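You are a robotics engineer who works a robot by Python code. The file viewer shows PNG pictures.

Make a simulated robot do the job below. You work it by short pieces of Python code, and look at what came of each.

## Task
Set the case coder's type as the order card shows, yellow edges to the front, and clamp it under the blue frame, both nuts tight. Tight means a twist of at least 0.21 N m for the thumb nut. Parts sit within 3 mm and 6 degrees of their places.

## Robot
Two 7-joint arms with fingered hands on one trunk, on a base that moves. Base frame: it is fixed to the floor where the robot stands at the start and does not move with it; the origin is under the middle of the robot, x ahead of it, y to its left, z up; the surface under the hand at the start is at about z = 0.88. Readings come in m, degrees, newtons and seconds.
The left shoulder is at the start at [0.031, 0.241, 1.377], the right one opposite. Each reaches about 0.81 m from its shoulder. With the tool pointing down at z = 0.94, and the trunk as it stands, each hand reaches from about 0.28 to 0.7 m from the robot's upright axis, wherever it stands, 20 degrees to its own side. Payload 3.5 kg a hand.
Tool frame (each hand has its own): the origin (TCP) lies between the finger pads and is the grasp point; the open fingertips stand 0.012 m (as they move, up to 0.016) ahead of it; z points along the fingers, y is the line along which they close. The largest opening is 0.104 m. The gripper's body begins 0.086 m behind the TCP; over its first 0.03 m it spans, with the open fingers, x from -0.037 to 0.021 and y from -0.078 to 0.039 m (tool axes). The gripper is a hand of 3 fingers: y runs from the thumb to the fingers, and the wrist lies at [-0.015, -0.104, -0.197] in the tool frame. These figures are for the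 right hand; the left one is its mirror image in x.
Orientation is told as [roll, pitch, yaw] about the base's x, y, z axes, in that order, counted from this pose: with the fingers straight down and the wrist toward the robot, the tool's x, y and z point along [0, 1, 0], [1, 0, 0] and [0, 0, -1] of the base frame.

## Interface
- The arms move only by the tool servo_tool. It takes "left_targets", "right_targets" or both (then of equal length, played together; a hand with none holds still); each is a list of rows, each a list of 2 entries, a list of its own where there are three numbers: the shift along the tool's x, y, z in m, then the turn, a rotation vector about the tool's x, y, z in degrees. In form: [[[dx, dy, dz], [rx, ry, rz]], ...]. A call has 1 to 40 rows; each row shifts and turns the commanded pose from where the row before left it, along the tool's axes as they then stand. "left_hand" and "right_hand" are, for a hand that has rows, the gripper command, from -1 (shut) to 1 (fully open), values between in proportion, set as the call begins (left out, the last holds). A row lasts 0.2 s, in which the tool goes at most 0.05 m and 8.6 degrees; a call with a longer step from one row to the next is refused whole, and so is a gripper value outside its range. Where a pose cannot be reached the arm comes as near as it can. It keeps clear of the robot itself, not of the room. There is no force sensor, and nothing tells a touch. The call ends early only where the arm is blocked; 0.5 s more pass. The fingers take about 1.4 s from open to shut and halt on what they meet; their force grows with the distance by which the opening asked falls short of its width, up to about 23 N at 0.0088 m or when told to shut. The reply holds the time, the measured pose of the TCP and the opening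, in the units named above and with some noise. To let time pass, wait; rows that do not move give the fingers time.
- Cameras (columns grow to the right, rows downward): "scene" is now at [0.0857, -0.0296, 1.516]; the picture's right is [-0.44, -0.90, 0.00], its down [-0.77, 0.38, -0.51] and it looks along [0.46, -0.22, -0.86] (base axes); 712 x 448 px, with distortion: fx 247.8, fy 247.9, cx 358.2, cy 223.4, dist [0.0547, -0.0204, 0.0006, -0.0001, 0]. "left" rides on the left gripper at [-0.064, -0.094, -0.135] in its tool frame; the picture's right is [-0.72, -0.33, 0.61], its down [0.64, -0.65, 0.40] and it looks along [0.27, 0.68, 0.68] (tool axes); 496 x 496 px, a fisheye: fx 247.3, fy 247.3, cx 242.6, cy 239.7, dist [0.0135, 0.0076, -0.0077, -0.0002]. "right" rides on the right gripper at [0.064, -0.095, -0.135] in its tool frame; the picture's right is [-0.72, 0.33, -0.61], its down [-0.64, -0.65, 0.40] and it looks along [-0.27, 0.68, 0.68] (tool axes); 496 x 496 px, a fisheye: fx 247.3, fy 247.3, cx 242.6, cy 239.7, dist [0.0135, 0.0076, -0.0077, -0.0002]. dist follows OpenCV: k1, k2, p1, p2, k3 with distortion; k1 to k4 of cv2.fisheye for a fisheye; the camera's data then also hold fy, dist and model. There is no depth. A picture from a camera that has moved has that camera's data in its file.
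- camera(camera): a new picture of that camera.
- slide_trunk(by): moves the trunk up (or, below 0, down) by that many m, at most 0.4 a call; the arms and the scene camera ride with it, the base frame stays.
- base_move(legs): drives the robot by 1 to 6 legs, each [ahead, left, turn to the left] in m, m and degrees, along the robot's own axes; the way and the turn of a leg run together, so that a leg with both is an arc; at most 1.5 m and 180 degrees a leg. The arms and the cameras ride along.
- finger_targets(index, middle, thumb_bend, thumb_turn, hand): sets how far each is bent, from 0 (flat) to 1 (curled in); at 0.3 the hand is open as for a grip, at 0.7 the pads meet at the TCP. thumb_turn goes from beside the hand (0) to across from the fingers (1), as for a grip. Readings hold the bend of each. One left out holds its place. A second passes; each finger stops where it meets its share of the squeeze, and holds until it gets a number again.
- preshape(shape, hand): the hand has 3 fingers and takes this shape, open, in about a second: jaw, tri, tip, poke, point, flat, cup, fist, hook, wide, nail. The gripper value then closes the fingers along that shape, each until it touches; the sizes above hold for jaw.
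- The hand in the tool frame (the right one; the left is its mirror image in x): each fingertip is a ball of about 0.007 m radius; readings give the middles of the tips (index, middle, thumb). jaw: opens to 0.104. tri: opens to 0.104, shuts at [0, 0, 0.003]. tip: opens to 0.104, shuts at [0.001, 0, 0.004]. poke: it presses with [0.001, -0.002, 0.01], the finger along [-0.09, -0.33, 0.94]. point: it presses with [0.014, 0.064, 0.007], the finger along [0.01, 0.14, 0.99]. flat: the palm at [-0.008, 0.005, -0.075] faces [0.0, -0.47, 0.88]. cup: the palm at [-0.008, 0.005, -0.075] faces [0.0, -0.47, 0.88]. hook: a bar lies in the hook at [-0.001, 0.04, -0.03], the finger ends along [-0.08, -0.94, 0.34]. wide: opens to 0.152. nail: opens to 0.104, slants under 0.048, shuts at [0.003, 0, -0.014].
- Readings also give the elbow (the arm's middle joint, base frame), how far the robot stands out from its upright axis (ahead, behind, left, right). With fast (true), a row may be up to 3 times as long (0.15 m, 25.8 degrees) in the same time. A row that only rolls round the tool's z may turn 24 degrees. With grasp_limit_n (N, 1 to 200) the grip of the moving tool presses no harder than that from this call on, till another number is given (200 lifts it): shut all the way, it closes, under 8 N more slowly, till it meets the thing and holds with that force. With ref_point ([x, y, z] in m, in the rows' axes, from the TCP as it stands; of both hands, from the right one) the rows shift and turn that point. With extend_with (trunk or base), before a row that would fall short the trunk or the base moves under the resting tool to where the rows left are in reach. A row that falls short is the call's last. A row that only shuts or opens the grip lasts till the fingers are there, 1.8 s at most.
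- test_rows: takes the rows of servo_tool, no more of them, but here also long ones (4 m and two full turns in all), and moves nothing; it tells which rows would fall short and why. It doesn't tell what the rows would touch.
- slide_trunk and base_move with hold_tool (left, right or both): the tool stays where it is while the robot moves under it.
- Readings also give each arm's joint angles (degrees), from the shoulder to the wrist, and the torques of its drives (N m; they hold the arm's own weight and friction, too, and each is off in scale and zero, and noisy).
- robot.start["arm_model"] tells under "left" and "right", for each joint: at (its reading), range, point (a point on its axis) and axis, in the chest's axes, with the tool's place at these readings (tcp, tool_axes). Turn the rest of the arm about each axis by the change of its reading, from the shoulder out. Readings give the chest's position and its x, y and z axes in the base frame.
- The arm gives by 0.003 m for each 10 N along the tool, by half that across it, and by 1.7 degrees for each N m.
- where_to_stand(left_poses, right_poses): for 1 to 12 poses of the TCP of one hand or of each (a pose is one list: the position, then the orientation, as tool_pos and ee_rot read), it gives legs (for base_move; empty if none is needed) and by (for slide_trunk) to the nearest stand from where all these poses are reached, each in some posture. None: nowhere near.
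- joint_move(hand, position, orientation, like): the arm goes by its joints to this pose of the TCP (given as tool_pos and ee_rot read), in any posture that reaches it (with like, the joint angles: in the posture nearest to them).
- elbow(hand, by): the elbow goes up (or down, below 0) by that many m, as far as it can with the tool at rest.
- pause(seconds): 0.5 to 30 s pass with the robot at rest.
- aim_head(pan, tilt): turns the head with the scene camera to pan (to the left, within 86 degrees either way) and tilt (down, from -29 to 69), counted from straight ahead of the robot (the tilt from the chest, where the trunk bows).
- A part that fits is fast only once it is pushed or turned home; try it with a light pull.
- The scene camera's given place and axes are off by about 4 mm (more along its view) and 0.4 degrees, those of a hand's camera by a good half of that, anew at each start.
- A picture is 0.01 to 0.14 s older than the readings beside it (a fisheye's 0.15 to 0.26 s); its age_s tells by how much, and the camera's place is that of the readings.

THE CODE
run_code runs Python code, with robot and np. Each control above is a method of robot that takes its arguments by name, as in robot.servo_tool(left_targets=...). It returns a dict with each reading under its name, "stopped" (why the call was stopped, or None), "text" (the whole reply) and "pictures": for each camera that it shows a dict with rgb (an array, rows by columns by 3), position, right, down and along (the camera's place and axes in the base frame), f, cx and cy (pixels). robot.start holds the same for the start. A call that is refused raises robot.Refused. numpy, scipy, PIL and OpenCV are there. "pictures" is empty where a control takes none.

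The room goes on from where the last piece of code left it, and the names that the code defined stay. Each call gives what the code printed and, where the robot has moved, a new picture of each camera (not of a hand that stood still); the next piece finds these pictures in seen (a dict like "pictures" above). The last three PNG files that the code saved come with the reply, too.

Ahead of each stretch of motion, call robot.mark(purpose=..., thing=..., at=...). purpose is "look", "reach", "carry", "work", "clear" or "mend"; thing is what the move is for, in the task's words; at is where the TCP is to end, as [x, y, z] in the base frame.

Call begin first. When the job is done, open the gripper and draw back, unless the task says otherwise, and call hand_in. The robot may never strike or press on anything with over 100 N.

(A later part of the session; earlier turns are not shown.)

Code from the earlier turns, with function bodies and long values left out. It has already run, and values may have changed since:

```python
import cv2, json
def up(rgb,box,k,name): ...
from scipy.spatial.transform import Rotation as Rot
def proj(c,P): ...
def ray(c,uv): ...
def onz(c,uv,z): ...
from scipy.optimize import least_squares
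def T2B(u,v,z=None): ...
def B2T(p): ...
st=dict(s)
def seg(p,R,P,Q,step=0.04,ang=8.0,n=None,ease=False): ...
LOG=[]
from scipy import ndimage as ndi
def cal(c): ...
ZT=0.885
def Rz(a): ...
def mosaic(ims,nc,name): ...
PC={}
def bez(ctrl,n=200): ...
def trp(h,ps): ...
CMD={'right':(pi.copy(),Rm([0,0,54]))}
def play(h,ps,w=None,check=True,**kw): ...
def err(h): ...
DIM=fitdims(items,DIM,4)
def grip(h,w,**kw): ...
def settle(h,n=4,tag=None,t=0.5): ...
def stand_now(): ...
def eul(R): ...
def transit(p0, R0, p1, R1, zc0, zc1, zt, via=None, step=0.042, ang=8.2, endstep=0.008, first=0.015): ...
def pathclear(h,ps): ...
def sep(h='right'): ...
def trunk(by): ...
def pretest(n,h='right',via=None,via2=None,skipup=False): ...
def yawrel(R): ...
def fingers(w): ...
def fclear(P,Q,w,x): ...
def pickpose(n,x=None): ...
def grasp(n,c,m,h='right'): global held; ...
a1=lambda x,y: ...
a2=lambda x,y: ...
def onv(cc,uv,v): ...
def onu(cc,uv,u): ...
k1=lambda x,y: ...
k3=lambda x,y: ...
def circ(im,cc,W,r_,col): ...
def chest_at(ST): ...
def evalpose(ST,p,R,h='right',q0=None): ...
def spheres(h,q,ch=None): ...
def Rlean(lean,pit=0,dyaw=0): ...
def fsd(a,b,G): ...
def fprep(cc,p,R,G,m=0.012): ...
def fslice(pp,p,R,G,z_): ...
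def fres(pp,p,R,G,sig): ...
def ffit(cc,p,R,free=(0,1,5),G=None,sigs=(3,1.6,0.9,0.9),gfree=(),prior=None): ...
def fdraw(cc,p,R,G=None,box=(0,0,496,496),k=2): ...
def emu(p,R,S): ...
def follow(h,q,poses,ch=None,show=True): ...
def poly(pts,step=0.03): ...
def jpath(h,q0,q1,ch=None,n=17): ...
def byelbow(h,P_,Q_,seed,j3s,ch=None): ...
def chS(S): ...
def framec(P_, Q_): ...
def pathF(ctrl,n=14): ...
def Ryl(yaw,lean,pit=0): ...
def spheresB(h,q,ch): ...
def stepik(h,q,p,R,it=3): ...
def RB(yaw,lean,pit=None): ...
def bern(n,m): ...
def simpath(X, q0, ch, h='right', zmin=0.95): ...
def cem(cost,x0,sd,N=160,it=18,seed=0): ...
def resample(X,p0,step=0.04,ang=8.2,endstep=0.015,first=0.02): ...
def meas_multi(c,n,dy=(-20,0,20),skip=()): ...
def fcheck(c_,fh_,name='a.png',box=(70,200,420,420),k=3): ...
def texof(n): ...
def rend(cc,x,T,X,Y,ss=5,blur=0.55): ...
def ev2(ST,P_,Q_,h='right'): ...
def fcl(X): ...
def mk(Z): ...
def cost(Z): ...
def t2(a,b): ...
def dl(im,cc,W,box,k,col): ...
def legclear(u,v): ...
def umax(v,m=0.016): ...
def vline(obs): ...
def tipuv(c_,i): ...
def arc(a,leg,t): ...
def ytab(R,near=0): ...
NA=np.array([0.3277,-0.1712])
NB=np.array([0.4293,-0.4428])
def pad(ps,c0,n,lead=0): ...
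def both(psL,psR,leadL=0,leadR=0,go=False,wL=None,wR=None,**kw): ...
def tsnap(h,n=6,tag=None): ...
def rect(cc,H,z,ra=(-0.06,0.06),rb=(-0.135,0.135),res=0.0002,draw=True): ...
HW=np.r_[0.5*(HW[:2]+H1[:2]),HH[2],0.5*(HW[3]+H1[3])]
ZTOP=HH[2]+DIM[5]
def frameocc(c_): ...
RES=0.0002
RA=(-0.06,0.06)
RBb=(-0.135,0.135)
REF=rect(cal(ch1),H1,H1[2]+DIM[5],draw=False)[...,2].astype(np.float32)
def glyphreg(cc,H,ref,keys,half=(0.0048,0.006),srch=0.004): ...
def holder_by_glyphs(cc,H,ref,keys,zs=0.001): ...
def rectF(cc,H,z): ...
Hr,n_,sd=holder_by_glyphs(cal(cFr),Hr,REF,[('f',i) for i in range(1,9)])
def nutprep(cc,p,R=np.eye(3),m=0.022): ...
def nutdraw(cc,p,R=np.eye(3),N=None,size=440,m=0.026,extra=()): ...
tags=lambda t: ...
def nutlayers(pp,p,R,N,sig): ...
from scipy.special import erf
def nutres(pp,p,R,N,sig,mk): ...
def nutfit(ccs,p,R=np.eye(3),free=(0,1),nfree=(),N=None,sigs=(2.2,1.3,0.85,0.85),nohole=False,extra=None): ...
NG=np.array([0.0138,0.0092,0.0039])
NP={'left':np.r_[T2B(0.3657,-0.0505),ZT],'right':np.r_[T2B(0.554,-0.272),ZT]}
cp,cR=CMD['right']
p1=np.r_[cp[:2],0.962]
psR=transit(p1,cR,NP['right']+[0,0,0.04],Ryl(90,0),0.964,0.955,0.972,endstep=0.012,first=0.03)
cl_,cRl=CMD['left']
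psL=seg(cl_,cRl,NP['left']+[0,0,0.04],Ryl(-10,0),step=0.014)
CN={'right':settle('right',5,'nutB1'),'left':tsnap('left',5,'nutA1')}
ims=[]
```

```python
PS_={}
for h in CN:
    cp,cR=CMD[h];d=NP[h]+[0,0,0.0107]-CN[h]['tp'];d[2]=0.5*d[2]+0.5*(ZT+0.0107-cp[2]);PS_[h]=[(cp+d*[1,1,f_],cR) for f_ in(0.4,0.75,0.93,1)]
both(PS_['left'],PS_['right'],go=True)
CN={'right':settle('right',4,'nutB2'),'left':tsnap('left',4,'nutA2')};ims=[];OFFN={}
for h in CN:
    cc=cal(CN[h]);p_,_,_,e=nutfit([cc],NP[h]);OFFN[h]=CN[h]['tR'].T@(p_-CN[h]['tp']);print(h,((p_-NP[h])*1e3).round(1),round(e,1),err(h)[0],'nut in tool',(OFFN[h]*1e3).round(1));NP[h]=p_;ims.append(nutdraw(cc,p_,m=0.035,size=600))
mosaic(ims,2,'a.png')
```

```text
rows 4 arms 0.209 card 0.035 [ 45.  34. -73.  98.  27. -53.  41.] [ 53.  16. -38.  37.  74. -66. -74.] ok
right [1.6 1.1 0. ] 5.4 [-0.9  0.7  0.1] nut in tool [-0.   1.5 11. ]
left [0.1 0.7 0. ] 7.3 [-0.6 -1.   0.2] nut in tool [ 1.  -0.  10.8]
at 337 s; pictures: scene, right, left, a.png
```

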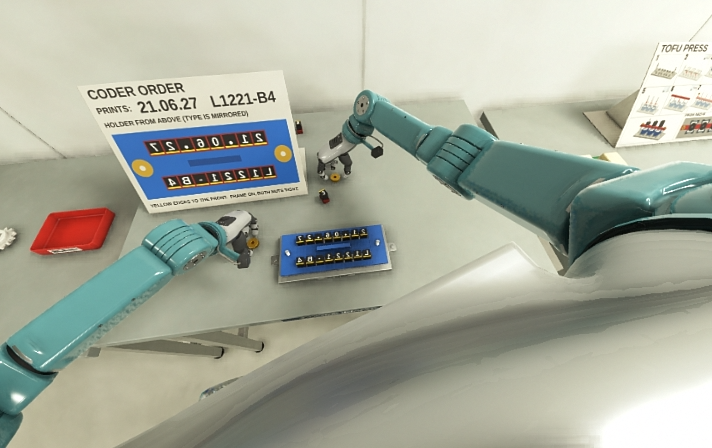

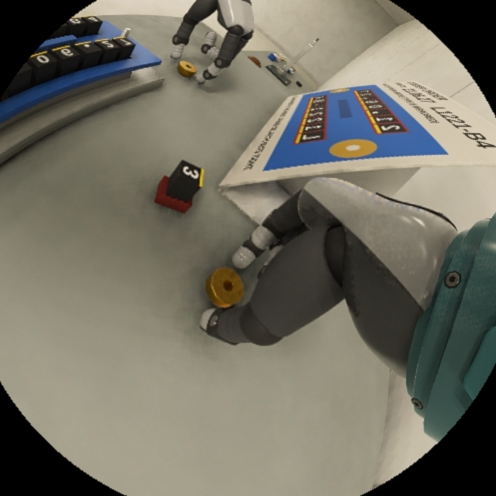

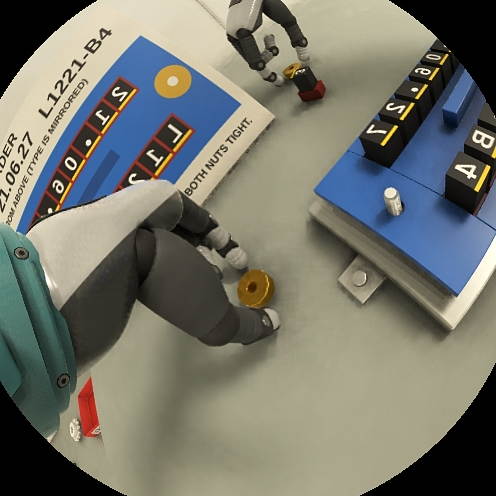

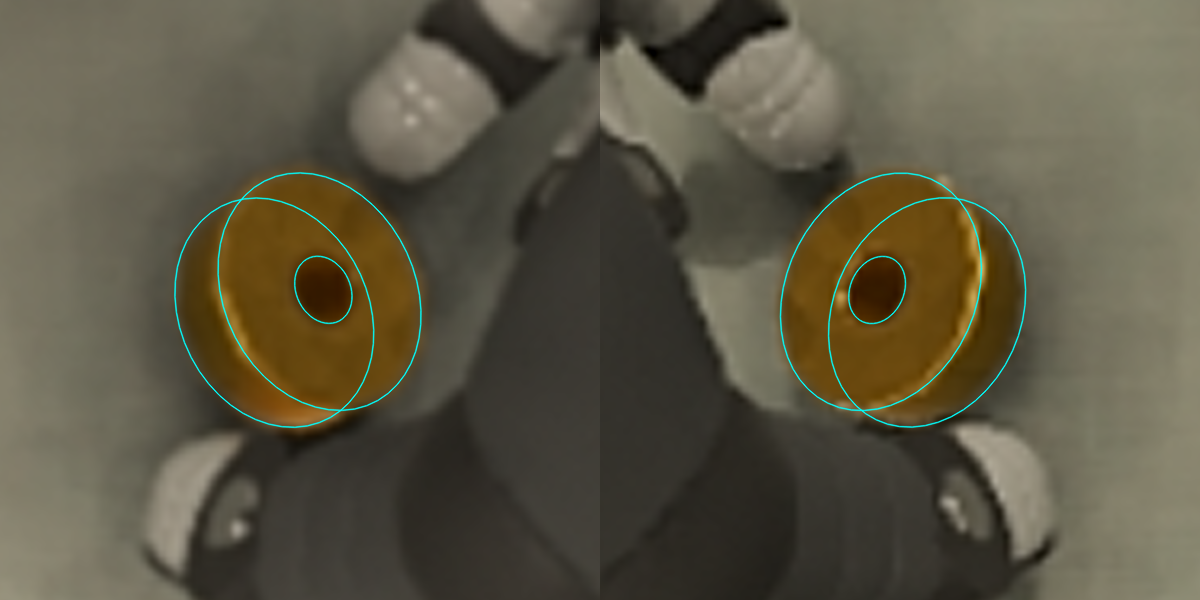

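```python
cl_,cRl=CMD['left'];cr_,cRr=CMD['right']
both([(cl_+cRl@[0.0007,0,0],cRl)],[(cr_+cRr@[0,0.0008,0],cRr)],go=True,wL=0.020,wR=0.020,grasp_limit_n=6)
CN={'right':settle('right',5,'nutB3'),'left':tsnap('left',5,'nutA3')};ims=[];HN={}
for h in CN:
    c_=CN[h];cc=cal(c_);p_,_,_,e=nutfit([cc],NP[h]);HN[h]=dict(t=c_['tR'].T@(p_-c_['tp']),R=c_['tR'].T.copy());print(h,((p_-NP[h])*1e3).round(1),round(e,1),err(h)[0],'nut in tool',(HN[h]['t']*1e3).round(1),st[h+'_width'],round(sep(h),4),c_['tips'][[0,2]].round(4).tolist());NP[h]=p_;ims.append(nutdraw(cc,p_,m=0.035,size=600))
mosaic(ims,2,'a.png')
```

```text
rows 1 arms 0.208 card 0.036 [ 44.  34. -73.  98.  27. -53.  40.] [ 53.  15. -37.  37.  74. -66. -74.] ok
right [-0.9 -1.3  0. ] 5.7 [-1.4  0.1 -0.2] nut in tool [ 0.1 -0.2 10.6] 0.0228 0.0386 [[0.0002, 0.0181, 0.0035], [0.0001, -0.0205, 0.0032]]
left [0.5 0.9 0. ] 8.2 [-0.4  0.   1.6] nut in tool [ 0.4  0.3 12.2] 0.0243 0.0387 [[-0.0002, 0.0181, 0.0037], [0.0003, -0.0206, 0.0032]]
at 339 s; pictures: scene, right, left, a.png
```

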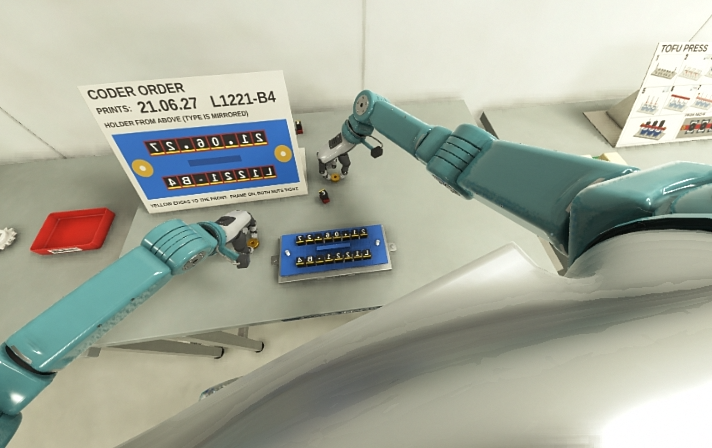

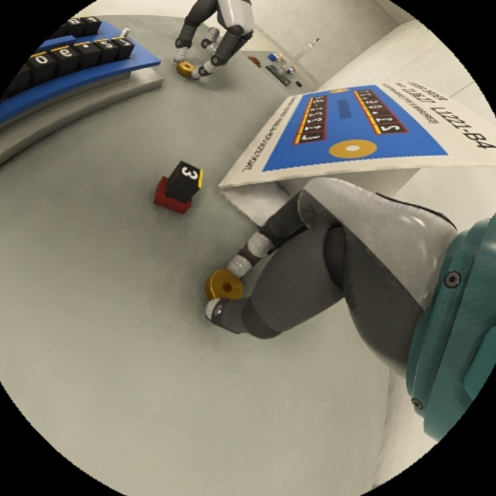

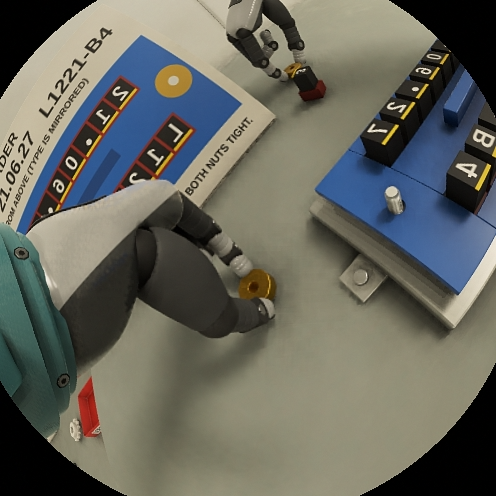

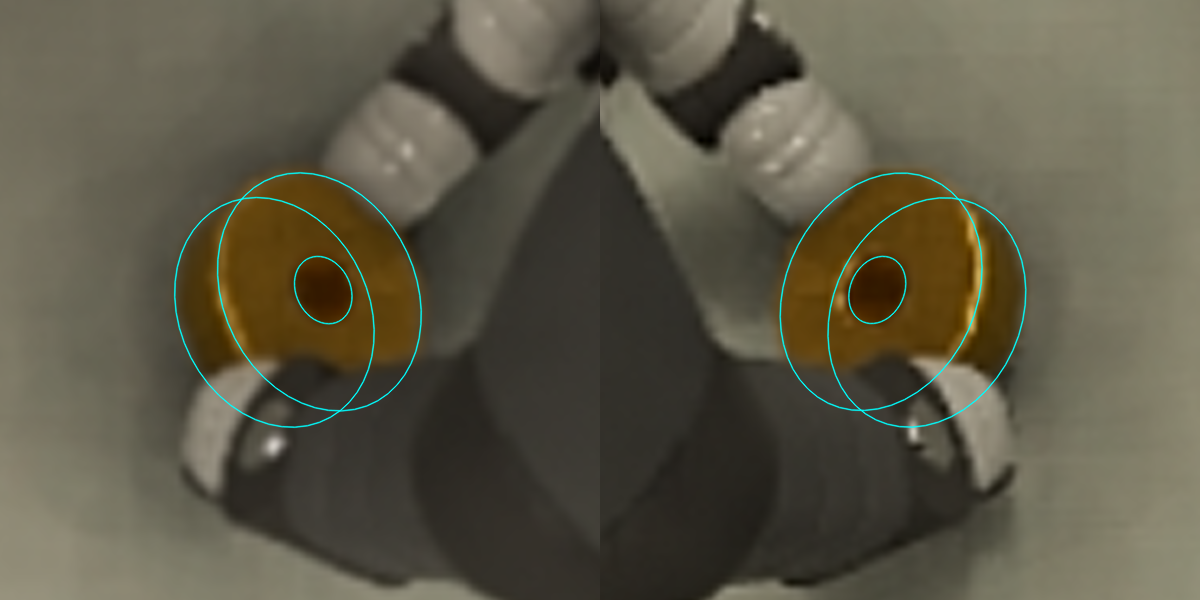

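```python
HN['left']['t']=np.array([0.0001,-0.0004,0.0111]);HN['right']['t']=np.array([0.0002,-0.0003,0.0107])
def stud(h,H=None): H=HW if H is None else H;return np.r_[H[:2],ZTOP]+Rz(H[3])@[0,0.1075 if h=='left' else -0.1075,0]
def carrypath(h,yaw,dz=0.005):
    cp,cR=CMD[h];Q=Ryl(yaw,0);P=stud(h)+[0,0,dz]-Q@HN[h]['t'];y0_=ytab(cR,60 if h=='right' else -60);u_,v_=B2T(cp[:2]);u1,v1=B2T(P[:2])
    X=np.vstack([np.linspace([u_,v_,cp[2],y0_,0,0],[u_,v_,0.92,y0_,0,0],15),bez([[u_,v_,0.92,y0_,0,0],[u_,v_,0.975,y0_,0,0],[(u_+u1)/2,(v_+v1)/2+(-0.03 if h=='right' else 0.01),0.97,(y0_+yaw)/2,0,0],[u1,v1,0.975,yaw,0,0],[u1,v1,P[2],yaw,0,0]],200)[1:]])
    return resample(X,cp,first=0.008,endstep=0.006,step=0.035)
import re
for dzT in(-0.04,0.02):
  for h,y1s,y2 in(('right',(150,180,195),-40),('left',(0,20,35),-200)):
    for y1 in y1s:
        ps=carrypath(h,y1);P=ps[-1][0];ps=ps[::3]+[ps[-1]];n0=len(ps);ys=np.arange(y1-10,y2,-10.);ps+=[(P-[0,0,0.012],Ryl(y,0)) for y in ys]
        if dzT!=-0.04: ps=[emu(P_,Q_,list(stand_now())+[dzT]) for P_,Q_ in ps[2:]];n0-=2
        t=trp(h,ps);m_=re.search(r'short: row (\d+)',t)
        print(dzT,h,y1,'all ok' if not m_ else ('carry fails' if int(m_.group(1))<=n0 else 'ok down to %d'%(ys[int(m_.group(1))-n0-1]+10)),t[t.find('('):][:90] if m_ else '')
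```

```text
-0.04 right 150 all ok 
-0.04 right 180 all ok 
-0.04 right 195 all ok 
-0.04 left 0 all ok 
-0.04 left 20 all ok 
-0.04 left 35 all ok 
0.02 right 150 all ok 
0.02 right 180 all ok 
0.02 right 195 all ok 
0.02 left 0 ok down to -180 (row 21: joint 2 at its end (1 is at the shoulder); short by 0.003 m and 10.0 degrees; the
0.02 left 20 ok down to -170 (row 22: the arm is stretched; short by 0.002 m and 5.0 degrees; the last pose is in reach
0.02 left 35 ok down to -175 (row 25: joint 2 at its end (1 is at the shoulder); short by 0.003 m and 10.0 degrees; the
at 339 s; pictures: scene
```

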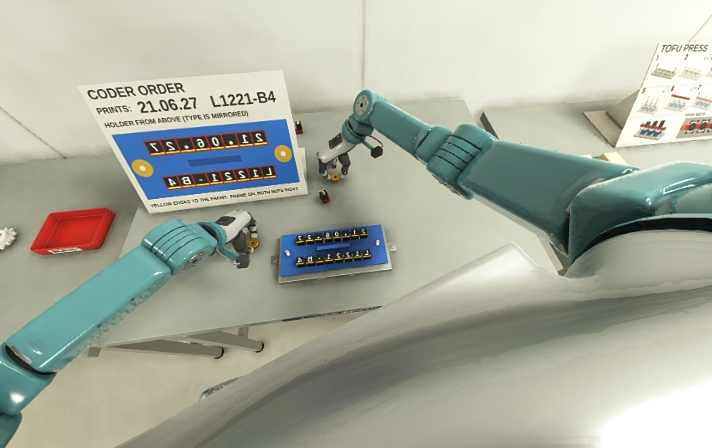

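```python
psR=carrypath('right',185);psL=carrypath('left',5);print(len(psR),len(psL),min(np.linalg.norm(P_[:2]-PC['3'][:2]) for P_,_ in psR),[(B2T(P_[:2]).round(3).tolist(),round(float(P_[2]),3)) for P_,_ in psR])
robot.mark(purpose='carry',thing='thumb nuts',at=(psR[-1][0]-[0,0,0.01]).tolist())
both(psL,psR,go=True)
def look2(tag,n=6): return {'right':settle('right',n,tag+'R'),'left':tsnap('left',n,tag+'L')}
CN=look2('overstud');ims=[]
for h in CN:
    c_=CN[h];cc=cal(c_);p0_=c_['tp']+c_['tR']@HN[h]['t'];p_,R_,_,e=nutfit([cc],p0_,c_['tR']@HN[h]['R']);p2_,R2_,_,e2=nutfit([cc],p_,R_,free=(0,1,3,4),sigs=(1.0,0.85))
    print(h,err(h),round(sep(h),4),'nut moved',((p_-p0_)@c_['tR']*1e3).round(1),round(e,1),'tilt',eul(R2_),round(e2,1),c_['q']);ims.append(nutdraw(cc,p_,R_,m=0.05,size=640,extra=[(stud(h),0.0035),(stud(h)-[0,0,0.0164],0.0035)]))
mosaic(ims,2,'a.png')
```

```text
16 8 0.06607500724243424 [([0.556, -0.272], 0.907), ([0.555, -0.272], 0.927), ([0.539, -0.281], 0.947), ([0.519, -0.292], 0.956), ([0.499, -0.301], 0.961), ([0.479, -0.31], 0.964), ([0.459, -0.318], 0.967), ([0.439, -0.325], 0.968), ([0.419, -0.332], 0.968), ([0.399, -0.339], 0.968), ([0.379, -0.345], 0.967), ([0.36, -0.35], 0.966), ([0.34, -0.355], 0.963), ([0.324, -0.358], 0.957), ([0.316, -0.359], 0.952), ([0.314, -0.359], 0.946)]
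rows 16 arms 0.121 card 0.034 [ 41.  23. -75. 115.  10. -86.  65.] [  41.   33.  -54.   97.   84. -111. -110.] ok
right (array([-0.7,  1.6, -1.4]), array([ 0.37,  0.21, -0.  ])) 0.0363 nut moved [-0.5  0.6  0. ] 8.0 tilt [ 6.58  1.72 94.86] 7.9 [50.3, 37.6, -68.0, 97.1, 91.8, -101.4, -109.8]
Traceback (most recent call last):
  File "code173", line 8, in <module>
    print(h,err(h),round(sep(h),4),'nut moved',((p_-p0_)@c_['tR']*1e3).round(1),round(e,1),'tilt',eul(R2_),round(e2,1),c_['q']);ims.append(nutdraw(cc,p_,R_,m=0.05,size=640,extra=[(stud(h),0.0035),(stud(h)-[0,0,0.0164],0.0035)]))
                                                                                                                       ~~^^^^^
KeyError: 'q'
at 343 s; pictures: scene, right, left
```

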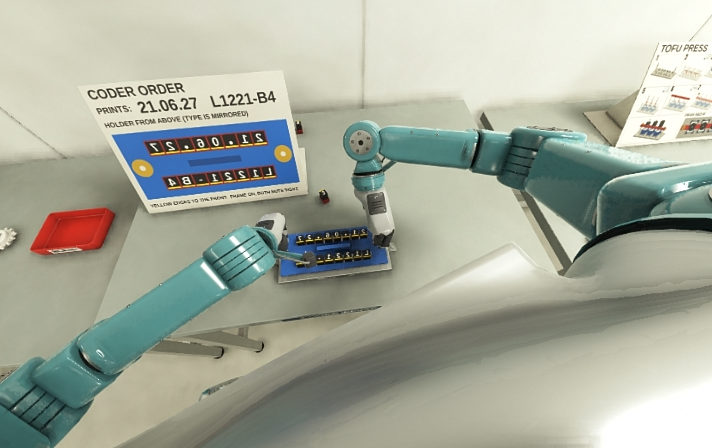

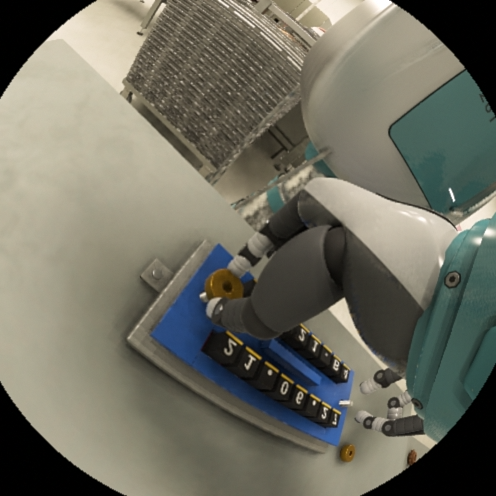

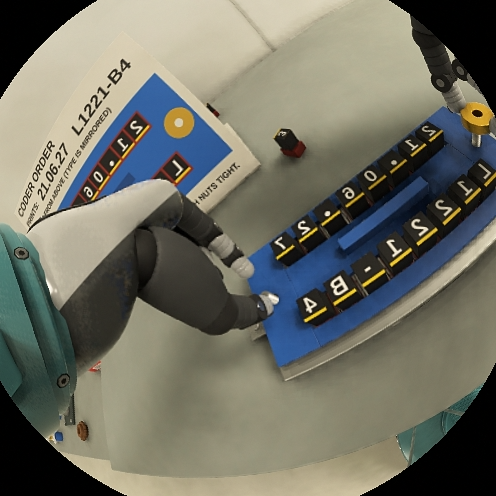

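```python
print(st['left_width'],sep('left'),st['left_fingertips'],st['left_bend'],st['right_bend'],st['right_fingertips'])
cc=cal(CN['right']);g_=onz(cc,(348,453),ZT+0.006);p_,_,_,e=nutfit([cc],np.r_[g_[:2],ZT]);print('nut A',B2T(p_[:2]).round(4),'was',B2T(NP['left'][:2]).round(4),e)
mosaic([nutdraw(cc,p_,m=0.04,size=500),nutdraw(cal(CN['left']),np.r_[stud('right')[:2],0.936],m=0.05,size=500),nutdraw(cc,CN['right']['tp']+CN['right']['tR']@HN['right']['t'],m=0.04,size=500)],3,'a.png')
a=tags('nutA3');b=tags('nutB3');up(b['rgb'],(160,35,230,95),12,'b.png');up(a['rgb'],(255,35,325,95),12,'c.png')
```

```text
0.0186 0.0342299576394713 [[-0.0001, 0.0163, 0.0044], [0.0084, -0.0037, -0.0471], [-0.0004, -0.0179, 0.003]] [0.62, 0.93, 0.63, 1.0] [0.62, 1.0, 0.6, 1.0] [[0.0007, 0.0167, 0.0045], [-0.0082, -0.0026, -0.0584], [-0.0002, -0.0196, 0.003]]
nut A [ 0.3628 -0.0502] was [ 0.3646 -0.0486] 6.434596394574165
at 343 s; pictures: a.png, b.png, c.png
```

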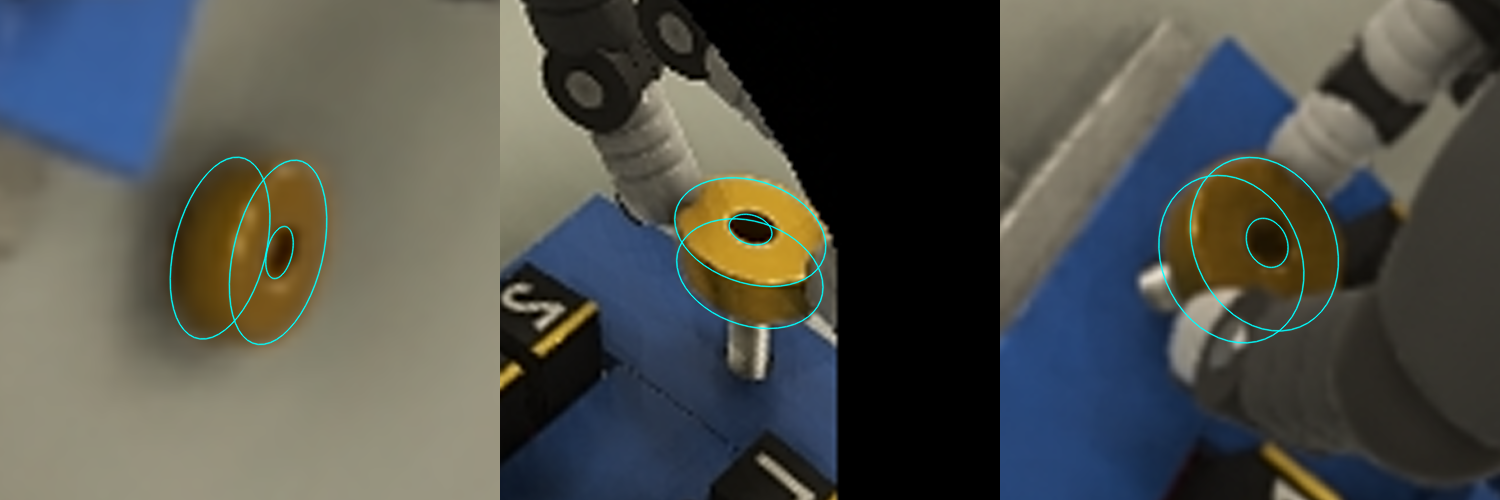

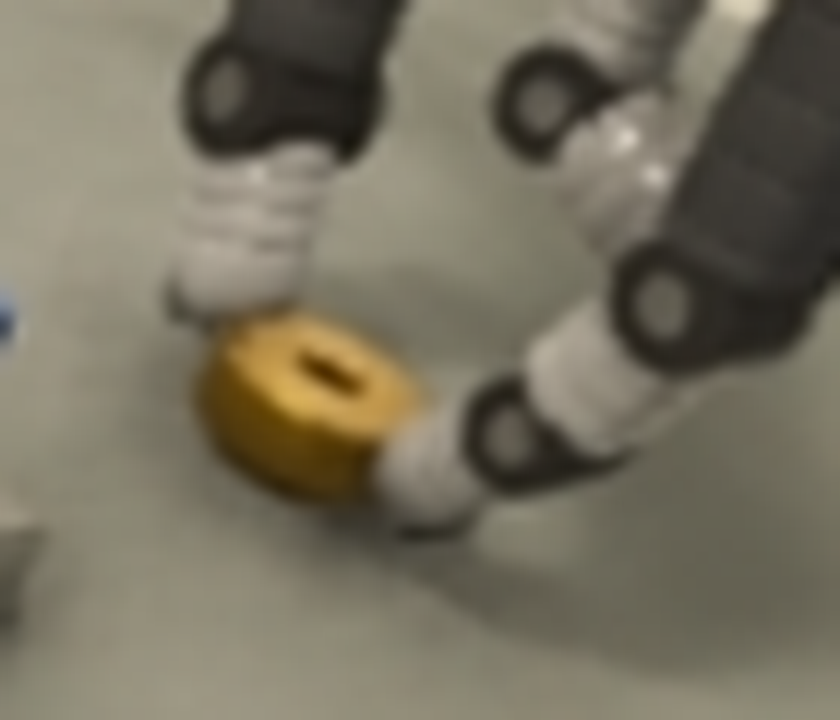

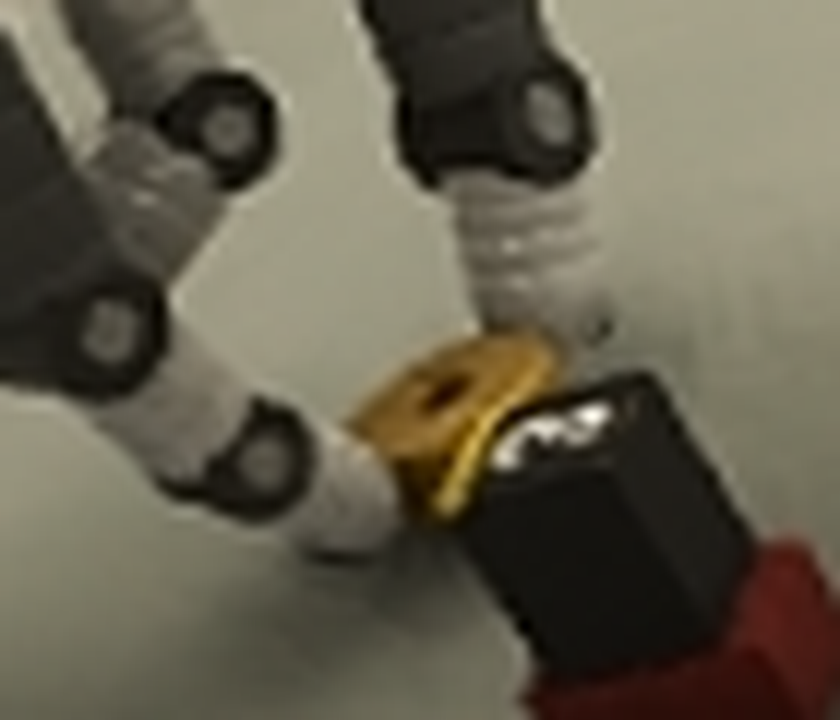

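```python
NP['left']=np.r_[T2B(0.3642,-0.0495),ZT]
REF2=REF.copy();x_=int((RBb[1]+0.043)/RES);y_=int(RA[1]/RES)
R3_=rect(cal(tags('frameH3')),Hr,Hr[2]+DIM[5],draw=False)[...,2].astype(np.float32);REF2[:y_,x_:]=R3_[:y_,x_:]
ALLK=[(r_,i) for r_ in'bf' for i in range(1,9)]
def canon(c_,keys=ALLK,verbose=True):
    # camera of this picture, moved so that the holder lies at HW
    cc=cal(c_);H_,n_,sd=holder_by_glyphs(cc,HW,REF2,keys,zs=0.002);Q=Rz(HW[3]-H_[3]);o=dict(cc);o['position']=Q@(np.asarray(cc['position'])-H_[:3])+HW[:3]
    for k in('right','down','along'): o[k]=Q@cc[k]
    o['H']=H_
    if verbose: print(' ',c_['cam'],'holder',((H_-HW)*[1e3,1e3,1e3,1]).round(2),n_,sd)
    return o
def blackmask(cc):
    cc=dict(cc);cc['occ']=cc['occ'].copy();return cc
cR_,cL_=canon(CN['right']),canon(CN['left'])
def nomask_edge(cc):
    Y,X=np.mgrid[0:496,0:496];cc['occ']=cc['occ']|(cc['rgb'].max(2)<6)|ndi.binary_dilation(np.hypot(X-cc['cx'],Y-cc['cy'])>272,iterations=1);return cc
cL_=nomask_edge(cL_)
p0_=np.r_[stud('right')[:2],0.936];p_,R_,_,e=nutfit([cR_,cL_],p0_,free=(0,1,2));print('nut B rel. stud top',(Rz(HW[3]).T@(p_-stud('right'))*1e3).round(2),e)
p2_,R2_,_,e=nutfit([cR_,cL_],p_,free=(0,1,2,3,4),sigs=(1.0,0.85));print((Rz(HW[3]).T@(p2_-stud('right'))*1e3).round(2),eul(Rz(HW[3]).T@R2_@Rz(HW[3])),e)
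ex=[(stud('right')-[0,0,z_],0.0035) for z_ in(0.0164,0.011)]
mosaic([nutdraw(cR_,p2_,R2_,m=0.04,size=660,extra=ex),nutdraw(cL_,p2_,R2_,m=0.04,size=660,extra=ex)],2,'a.png')
```

```text
right holder [-0.3   1.16  0.28  0.14] 11 0.12
  left holder [-0.85  1.41  0.8   0.03] 16 0.13
nut B rel. stud top [ 0.03 -0.55  5.85] 10.079660320162292
[-0.5  -0.58  5.72] [-0.15  3.1   0.01] 9.916881545374412
at 343 s; pictures: a.png
```

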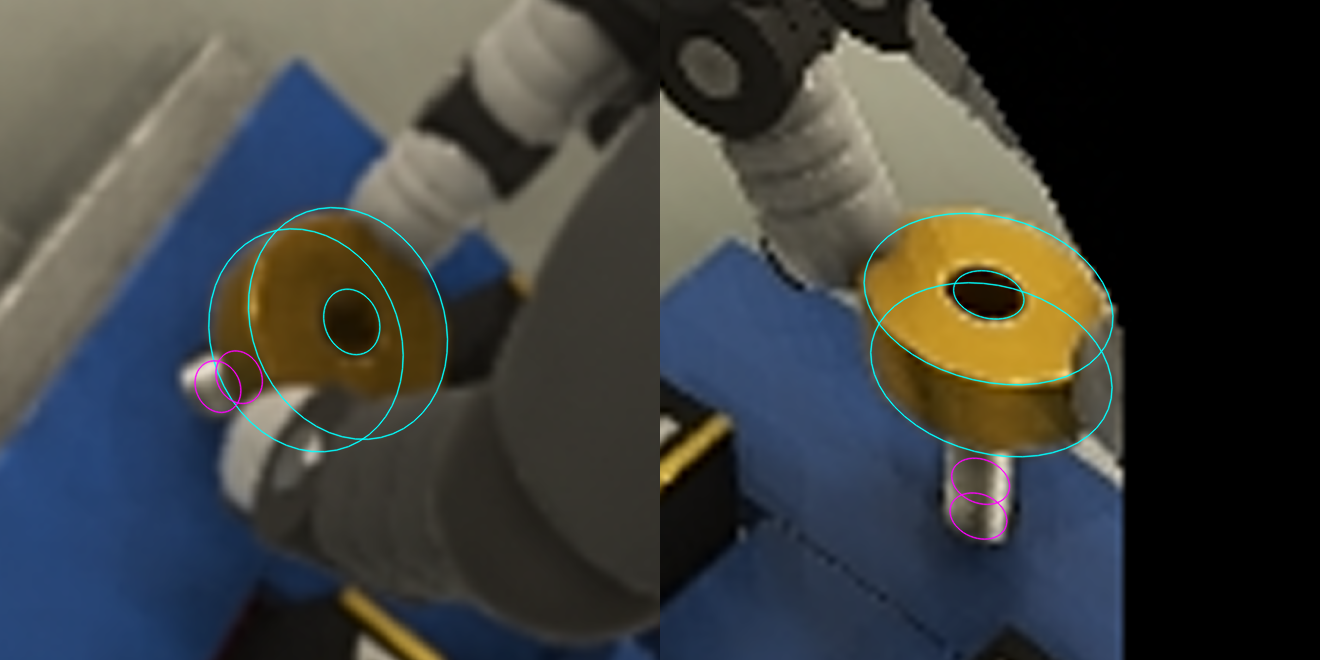

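```python
cp,cR=CMD['right'];P_=cp+np.r_[T2B(0.0002,-0.0001),0]
robot.mark(purpose='carry',thing='right thumb nut',at=(P_-[0,0,0.009]).tolist())
play('right',[(P_-[0,0,z_],cR) for z_ in(0.002,0.0045,0.0065,0.008,0.009)])
def nutB_state(tag,z0,hs=('right','left'),h='right',nohole=False,t=0.5,name='a.png',freez=True):
    global CN
    CN=look2(tag,5);ccs=[nomask_edge(canon(CN[k],verbose=False)) for k in hs];s_=stud(h);Rh=Rz(HW[3])
    best=None
    for dz_ in(-0.003,0,0.003):
        r_=nutfit(ccs,np.r_[s_[:2],ZTOP+z0+dz_],free=(0,1,2) if len(ccs)>1 else (2,),nohole=nohole)
        if best is None or r_[3]<best[3]: best=r_
    p_,R_,_,e=best;p2_,R2_,_,e2=nutfit(ccs,p_,free=(0,1,2,3,4) if len(ccs)>1 else (2,3,4),sigs=(1.0,0.85),nohole=nohole)
    cc=[x for x,k in zip(ccs,hs) if k==h][0];t_=CN[h]['tR'].T@(p_-cc['position']+cal(CN[h])['position']-CN[h]['tp'])
    print(h,'nut bottom rel. stud top',(Rh.T@(p_-s_)*1e3).round(2),round(e,1),'| tilt',eul(Rh.T@R2_@Rh)[:2],round(e2,1),'| in tool',(t_*1e3).round(1),'sep',round(sep(h),4),'err',err(h),'tq',st[h+'_joint torques'][4:])
    mosaic([nutdraw(cc,p_,m=0.04,size=600,extra=[(s_,0.0035)]) for cc in ccs],2,name);return p_
pB=nutB_state('onstud',-0.002)
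```

```text
right nut bottom rel. stud top [ 0.03 -0.47 -2.9 ] 9.9 | tilt [-0.68  3.97] 9.8 | in tool [ 1.1 -1.6  7.6] sep 0.0363 err (array([-1. ,  0.8, -0.8]), array([ 0.37,  0.21, -0.  ])) tq [0.52, -0.31, 0.09]
at 345 s; pictures: scene, right, a.png
```

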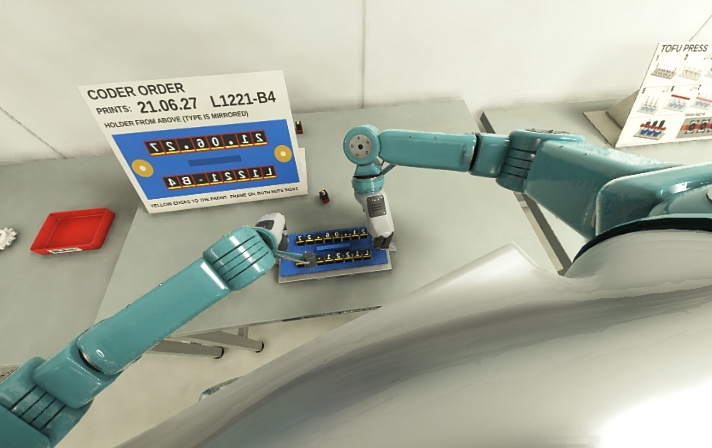

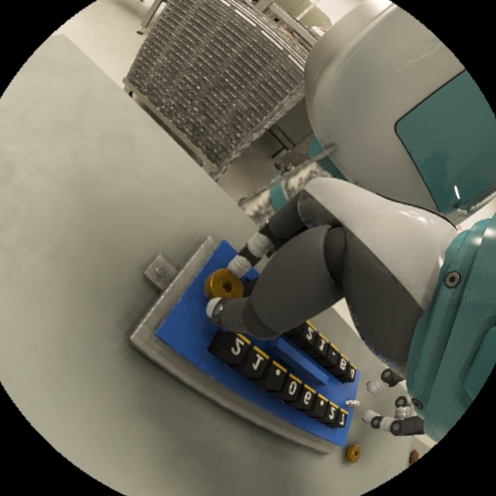

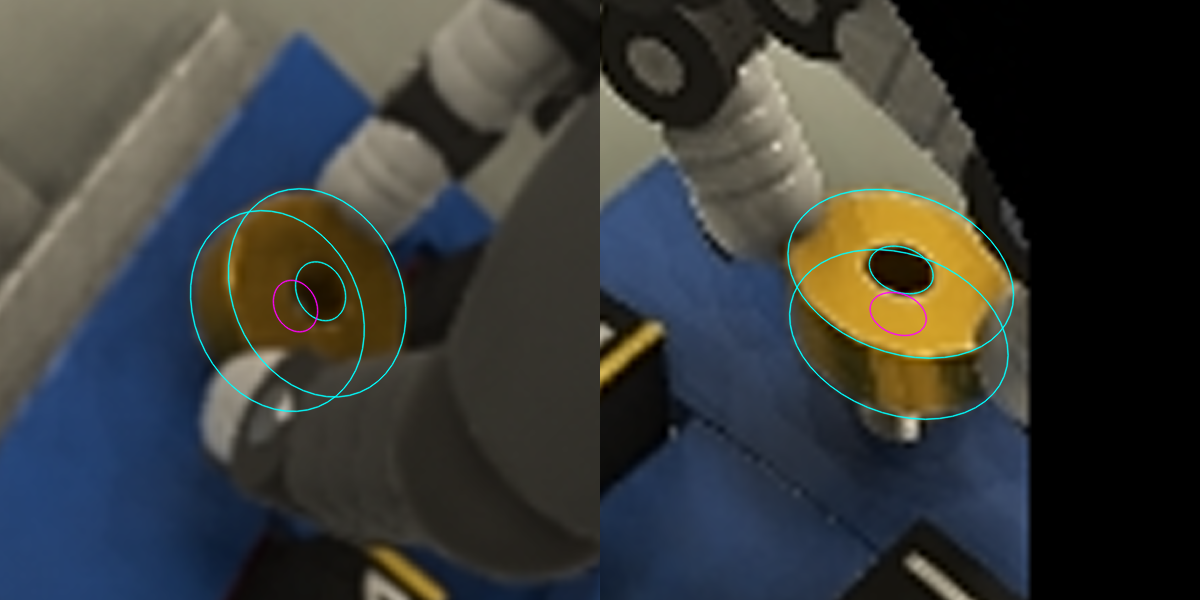

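```python
def holepx(c_,h):
    cc=cal(c_);p0_=c_['tp']+c_['tR']@HN[h]['t'];p_,_,_,e=nutfit([cc],p0_,sigs=(1.5,0.9));return proj(cc,p_+[0,0,NG[1]]).ravel().round(1)
print([holepx(tags(t),'right') for t in('nutB3','overstudR','onstudR')])
cp,cR=CMD['right'];play('right',[(cp-[0,0,z_],cR) for z_ in(0.0015,0.003,0.004)])
pB=nutB_state('onstud2',-0.005);print(holepx(CN['right'],'right'))
```

```text
[array([226.8, 286.9]), array([227.4, 286.7]), array([227.4, 286.4])]
right nut bottom rel. stud top [ 0.08 -0.21 -7.15] 9.9 | tilt [-2.34  4.9 ] 9.8 | in tool [ 0.9 -1.4  7.9] sep 0.0378 err (array([-1.2,  1.1,  0.4]), array([ 0.37,  0.21, -0.  ])) tq [0.52, -0.56, 0.17]
[227.5 286.6]
at 346 s; pictures: scene, right, a.png
```

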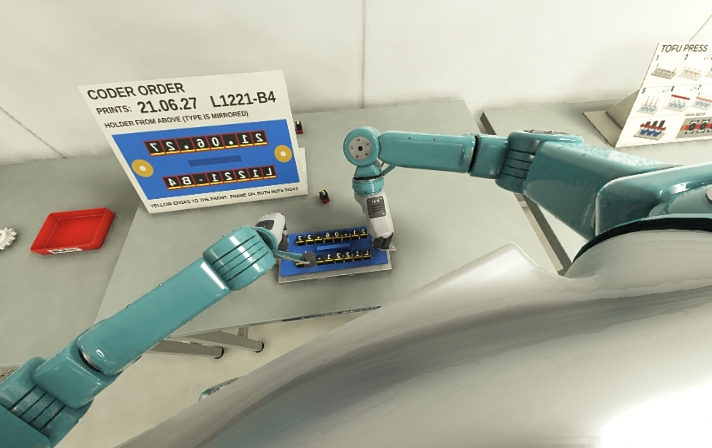

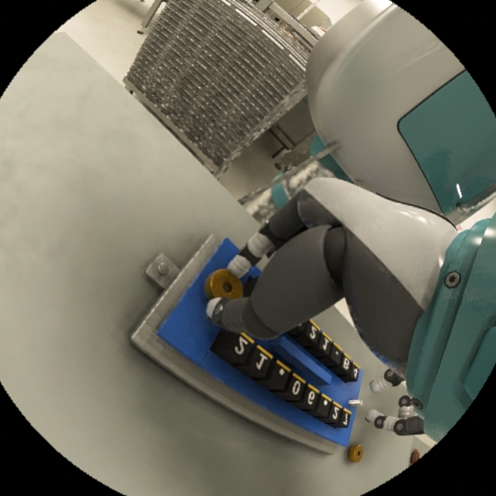

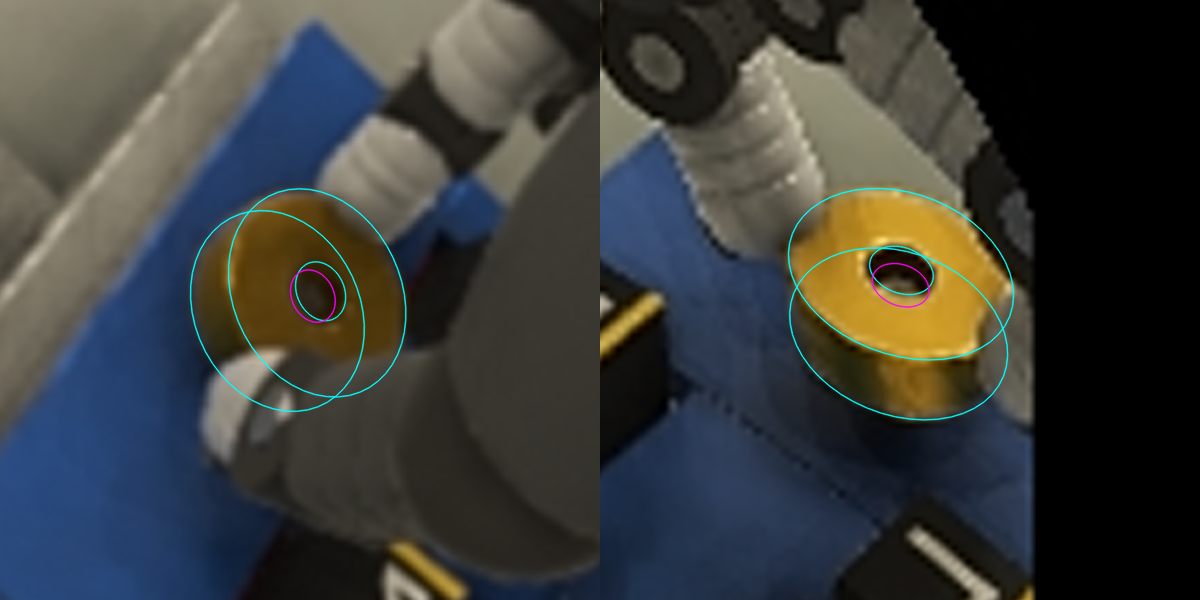

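```python
cp,cR=CMD['right'];play('right',[(cp-[0,0,z_],cR) for z_ in(0.0015,0.0033,0.0048)])
pB=nutB_state('onstud3',-0.010,nohole=True)
def nutpx(c_,h):
    cc=cal(c_);p0_=c_['tp']+c_['tR']@HN[h]['t'];p_,_,_,e=nutfit([cc],p0_,sigs=(1.5,0.9),nohole=True);return proj(cc,p_+[0,0,NG[1]]).ravel().round(1)
print([nutpx(tags(t),'right') for t in('onstudR','onstud2R','onstud3R')],st['right_fingertips'])
```

```text
right nut bottom rel. stud top [ 2.07 -2.2  -9.72] 9.7 | tilt [ 1.11 11.27] 9.1 | in tool [ 3.2 -2.9  7.9] sep 0.0375 err (array([-0.3,  0.5,  1.6]), array([0.34, 0.12, 0.1 ])) tq [0.09, 0.08, 0.03]
[array([227.5, 286.5]), array([227.4, 286.4]), array([229.4, 284.4])] [[-0.0002, 0.017, 0.0044], [-0.0079, -0.0019, -0.0574], [-0.0001, -0.0205, 0.0027]]
at 348 s; pictures: scene, a.png
```

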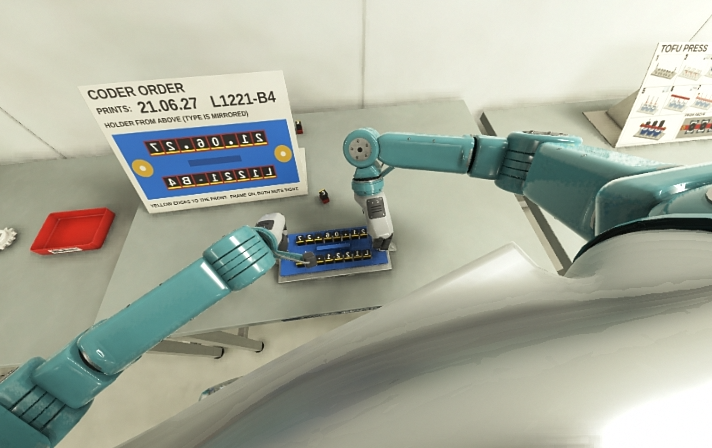

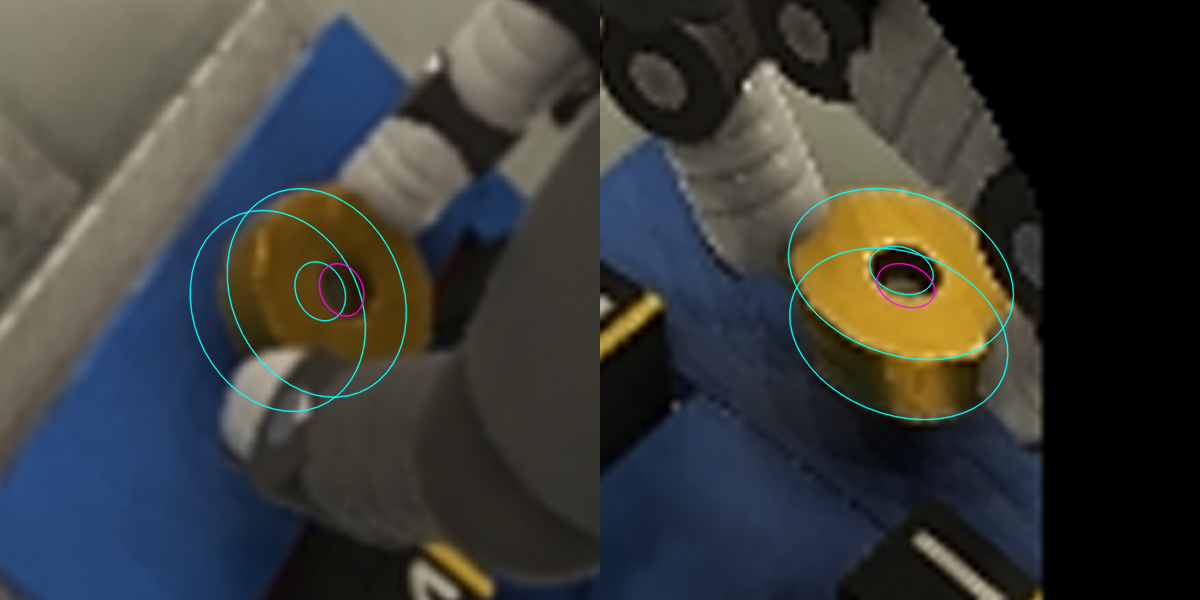

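```python
cp,cR=CMD['right'];AX={'right':None,'left':None};NOFF={'right':np.array([0.0001,-0.0009,0]),'left':np.array([0,-0.0009,0])}
AX['right']=(cp+cR@NOFF['right'])[:2];zB=cp[2]+0.0048+0.0002;print(zB)   # TCP height at which the tips are about 2 mm under the nut's top
def spin(h,y0_,y1_,z0_,z1_,step=15.,ease=True):
    n=int(np.ceil(abs(y1_-y0_)/step));w=np.ones(n)
    if ease and n>1: w=np.r_[0.5,np.ones(max(1,int(np.ceil(abs(y1_-y0_)/step-1)))),0.5]
    t=np.cumsum(w)/w.sum();out=[]
    for a in t: Q=Ryl(y0_+(y1_-y0_)*a,0);out.append((np.r_[AX[h],z0_+(z1_-z0_)*a]-Q@NOFF[h],Q))
    return out
ps=spin('right',185,5,zB-0.0006,zB-0.0016,step=8.4);print(len(ps),trp('right',ps))
robot.mark(purpose='work',thing='right thumb nut',at=ps[-1][0].tolist())
grip('right',0.031)
play('right',[(np.r_[cp[:2],zB],cR)],check=False)
grip('right',0.014,grasp_limit_n=6);print(sep(),st['right_width'])
c_=settle('right',3,'regripB');print(sep(),holepx(c_,'right'),err('right'))
```

```text
0.9336978537340496
23 every row is in reach
0.038446846424641905 0.0242
0.038446846424641905 [227.3 287. ] (array([-0.6,  0.6,  0.3]), array([ 0.34,  0.12, -0.  ]))
at 352 s; pictures: scene, right
```

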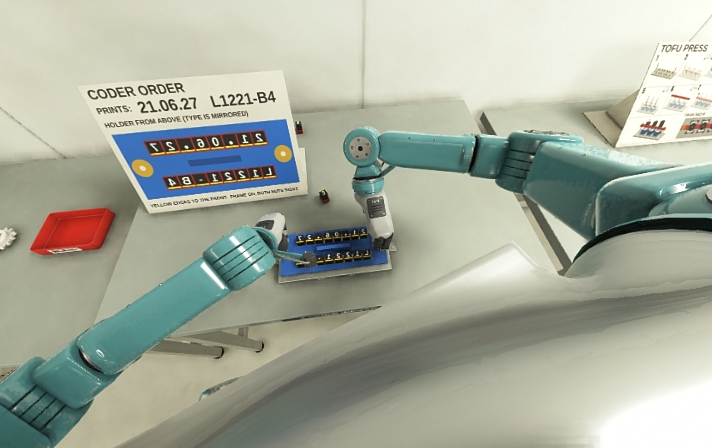

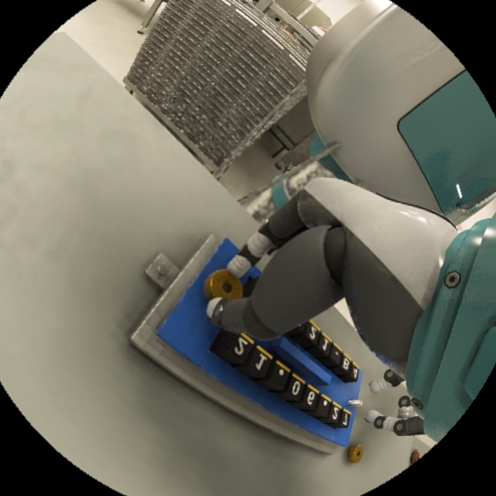

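```python
ps=spin('right',185,10,zB-0.0006,zB-0.0016,step=8.4);both([CMD['left']],ps)
play('right',ps)
pB=nutB_state('turn1',-0.008);print(holepx(CN['right'],'right'),st['right_joint angles'],st['right_fingertips'])
```

```text
rows 22 arms 0.04 card 0.163 [ 41.  23. -75. 115.  10. -86.  65.] [ -3.  34. -39. 135.  -9. -88.  58.] ok
right nut bottom rel. stud top [ 0.13 -0.65 -8.1 ] 11.5 | tilt [-3.32  4.37] 11.3 | in tool [ 0.5 -0.2 10.3] sep 0.037 err (array([-1.8,  0.6,  1.3]), array([-0.1 ,  0.02, -0.  ])) tq [-0.12, 0.64, 0.21]
[226.7 287.2] [-3.3, 33.6, -38.2, 136.1, -9.1, -88.2, 56.6] [[0.001, 0.0178, 0.004], [-0.008, -0.003, -0.0595], [0.0002, -0.0192, 0.0023]]
at 357 s; pictures: scene, right, a.png
```

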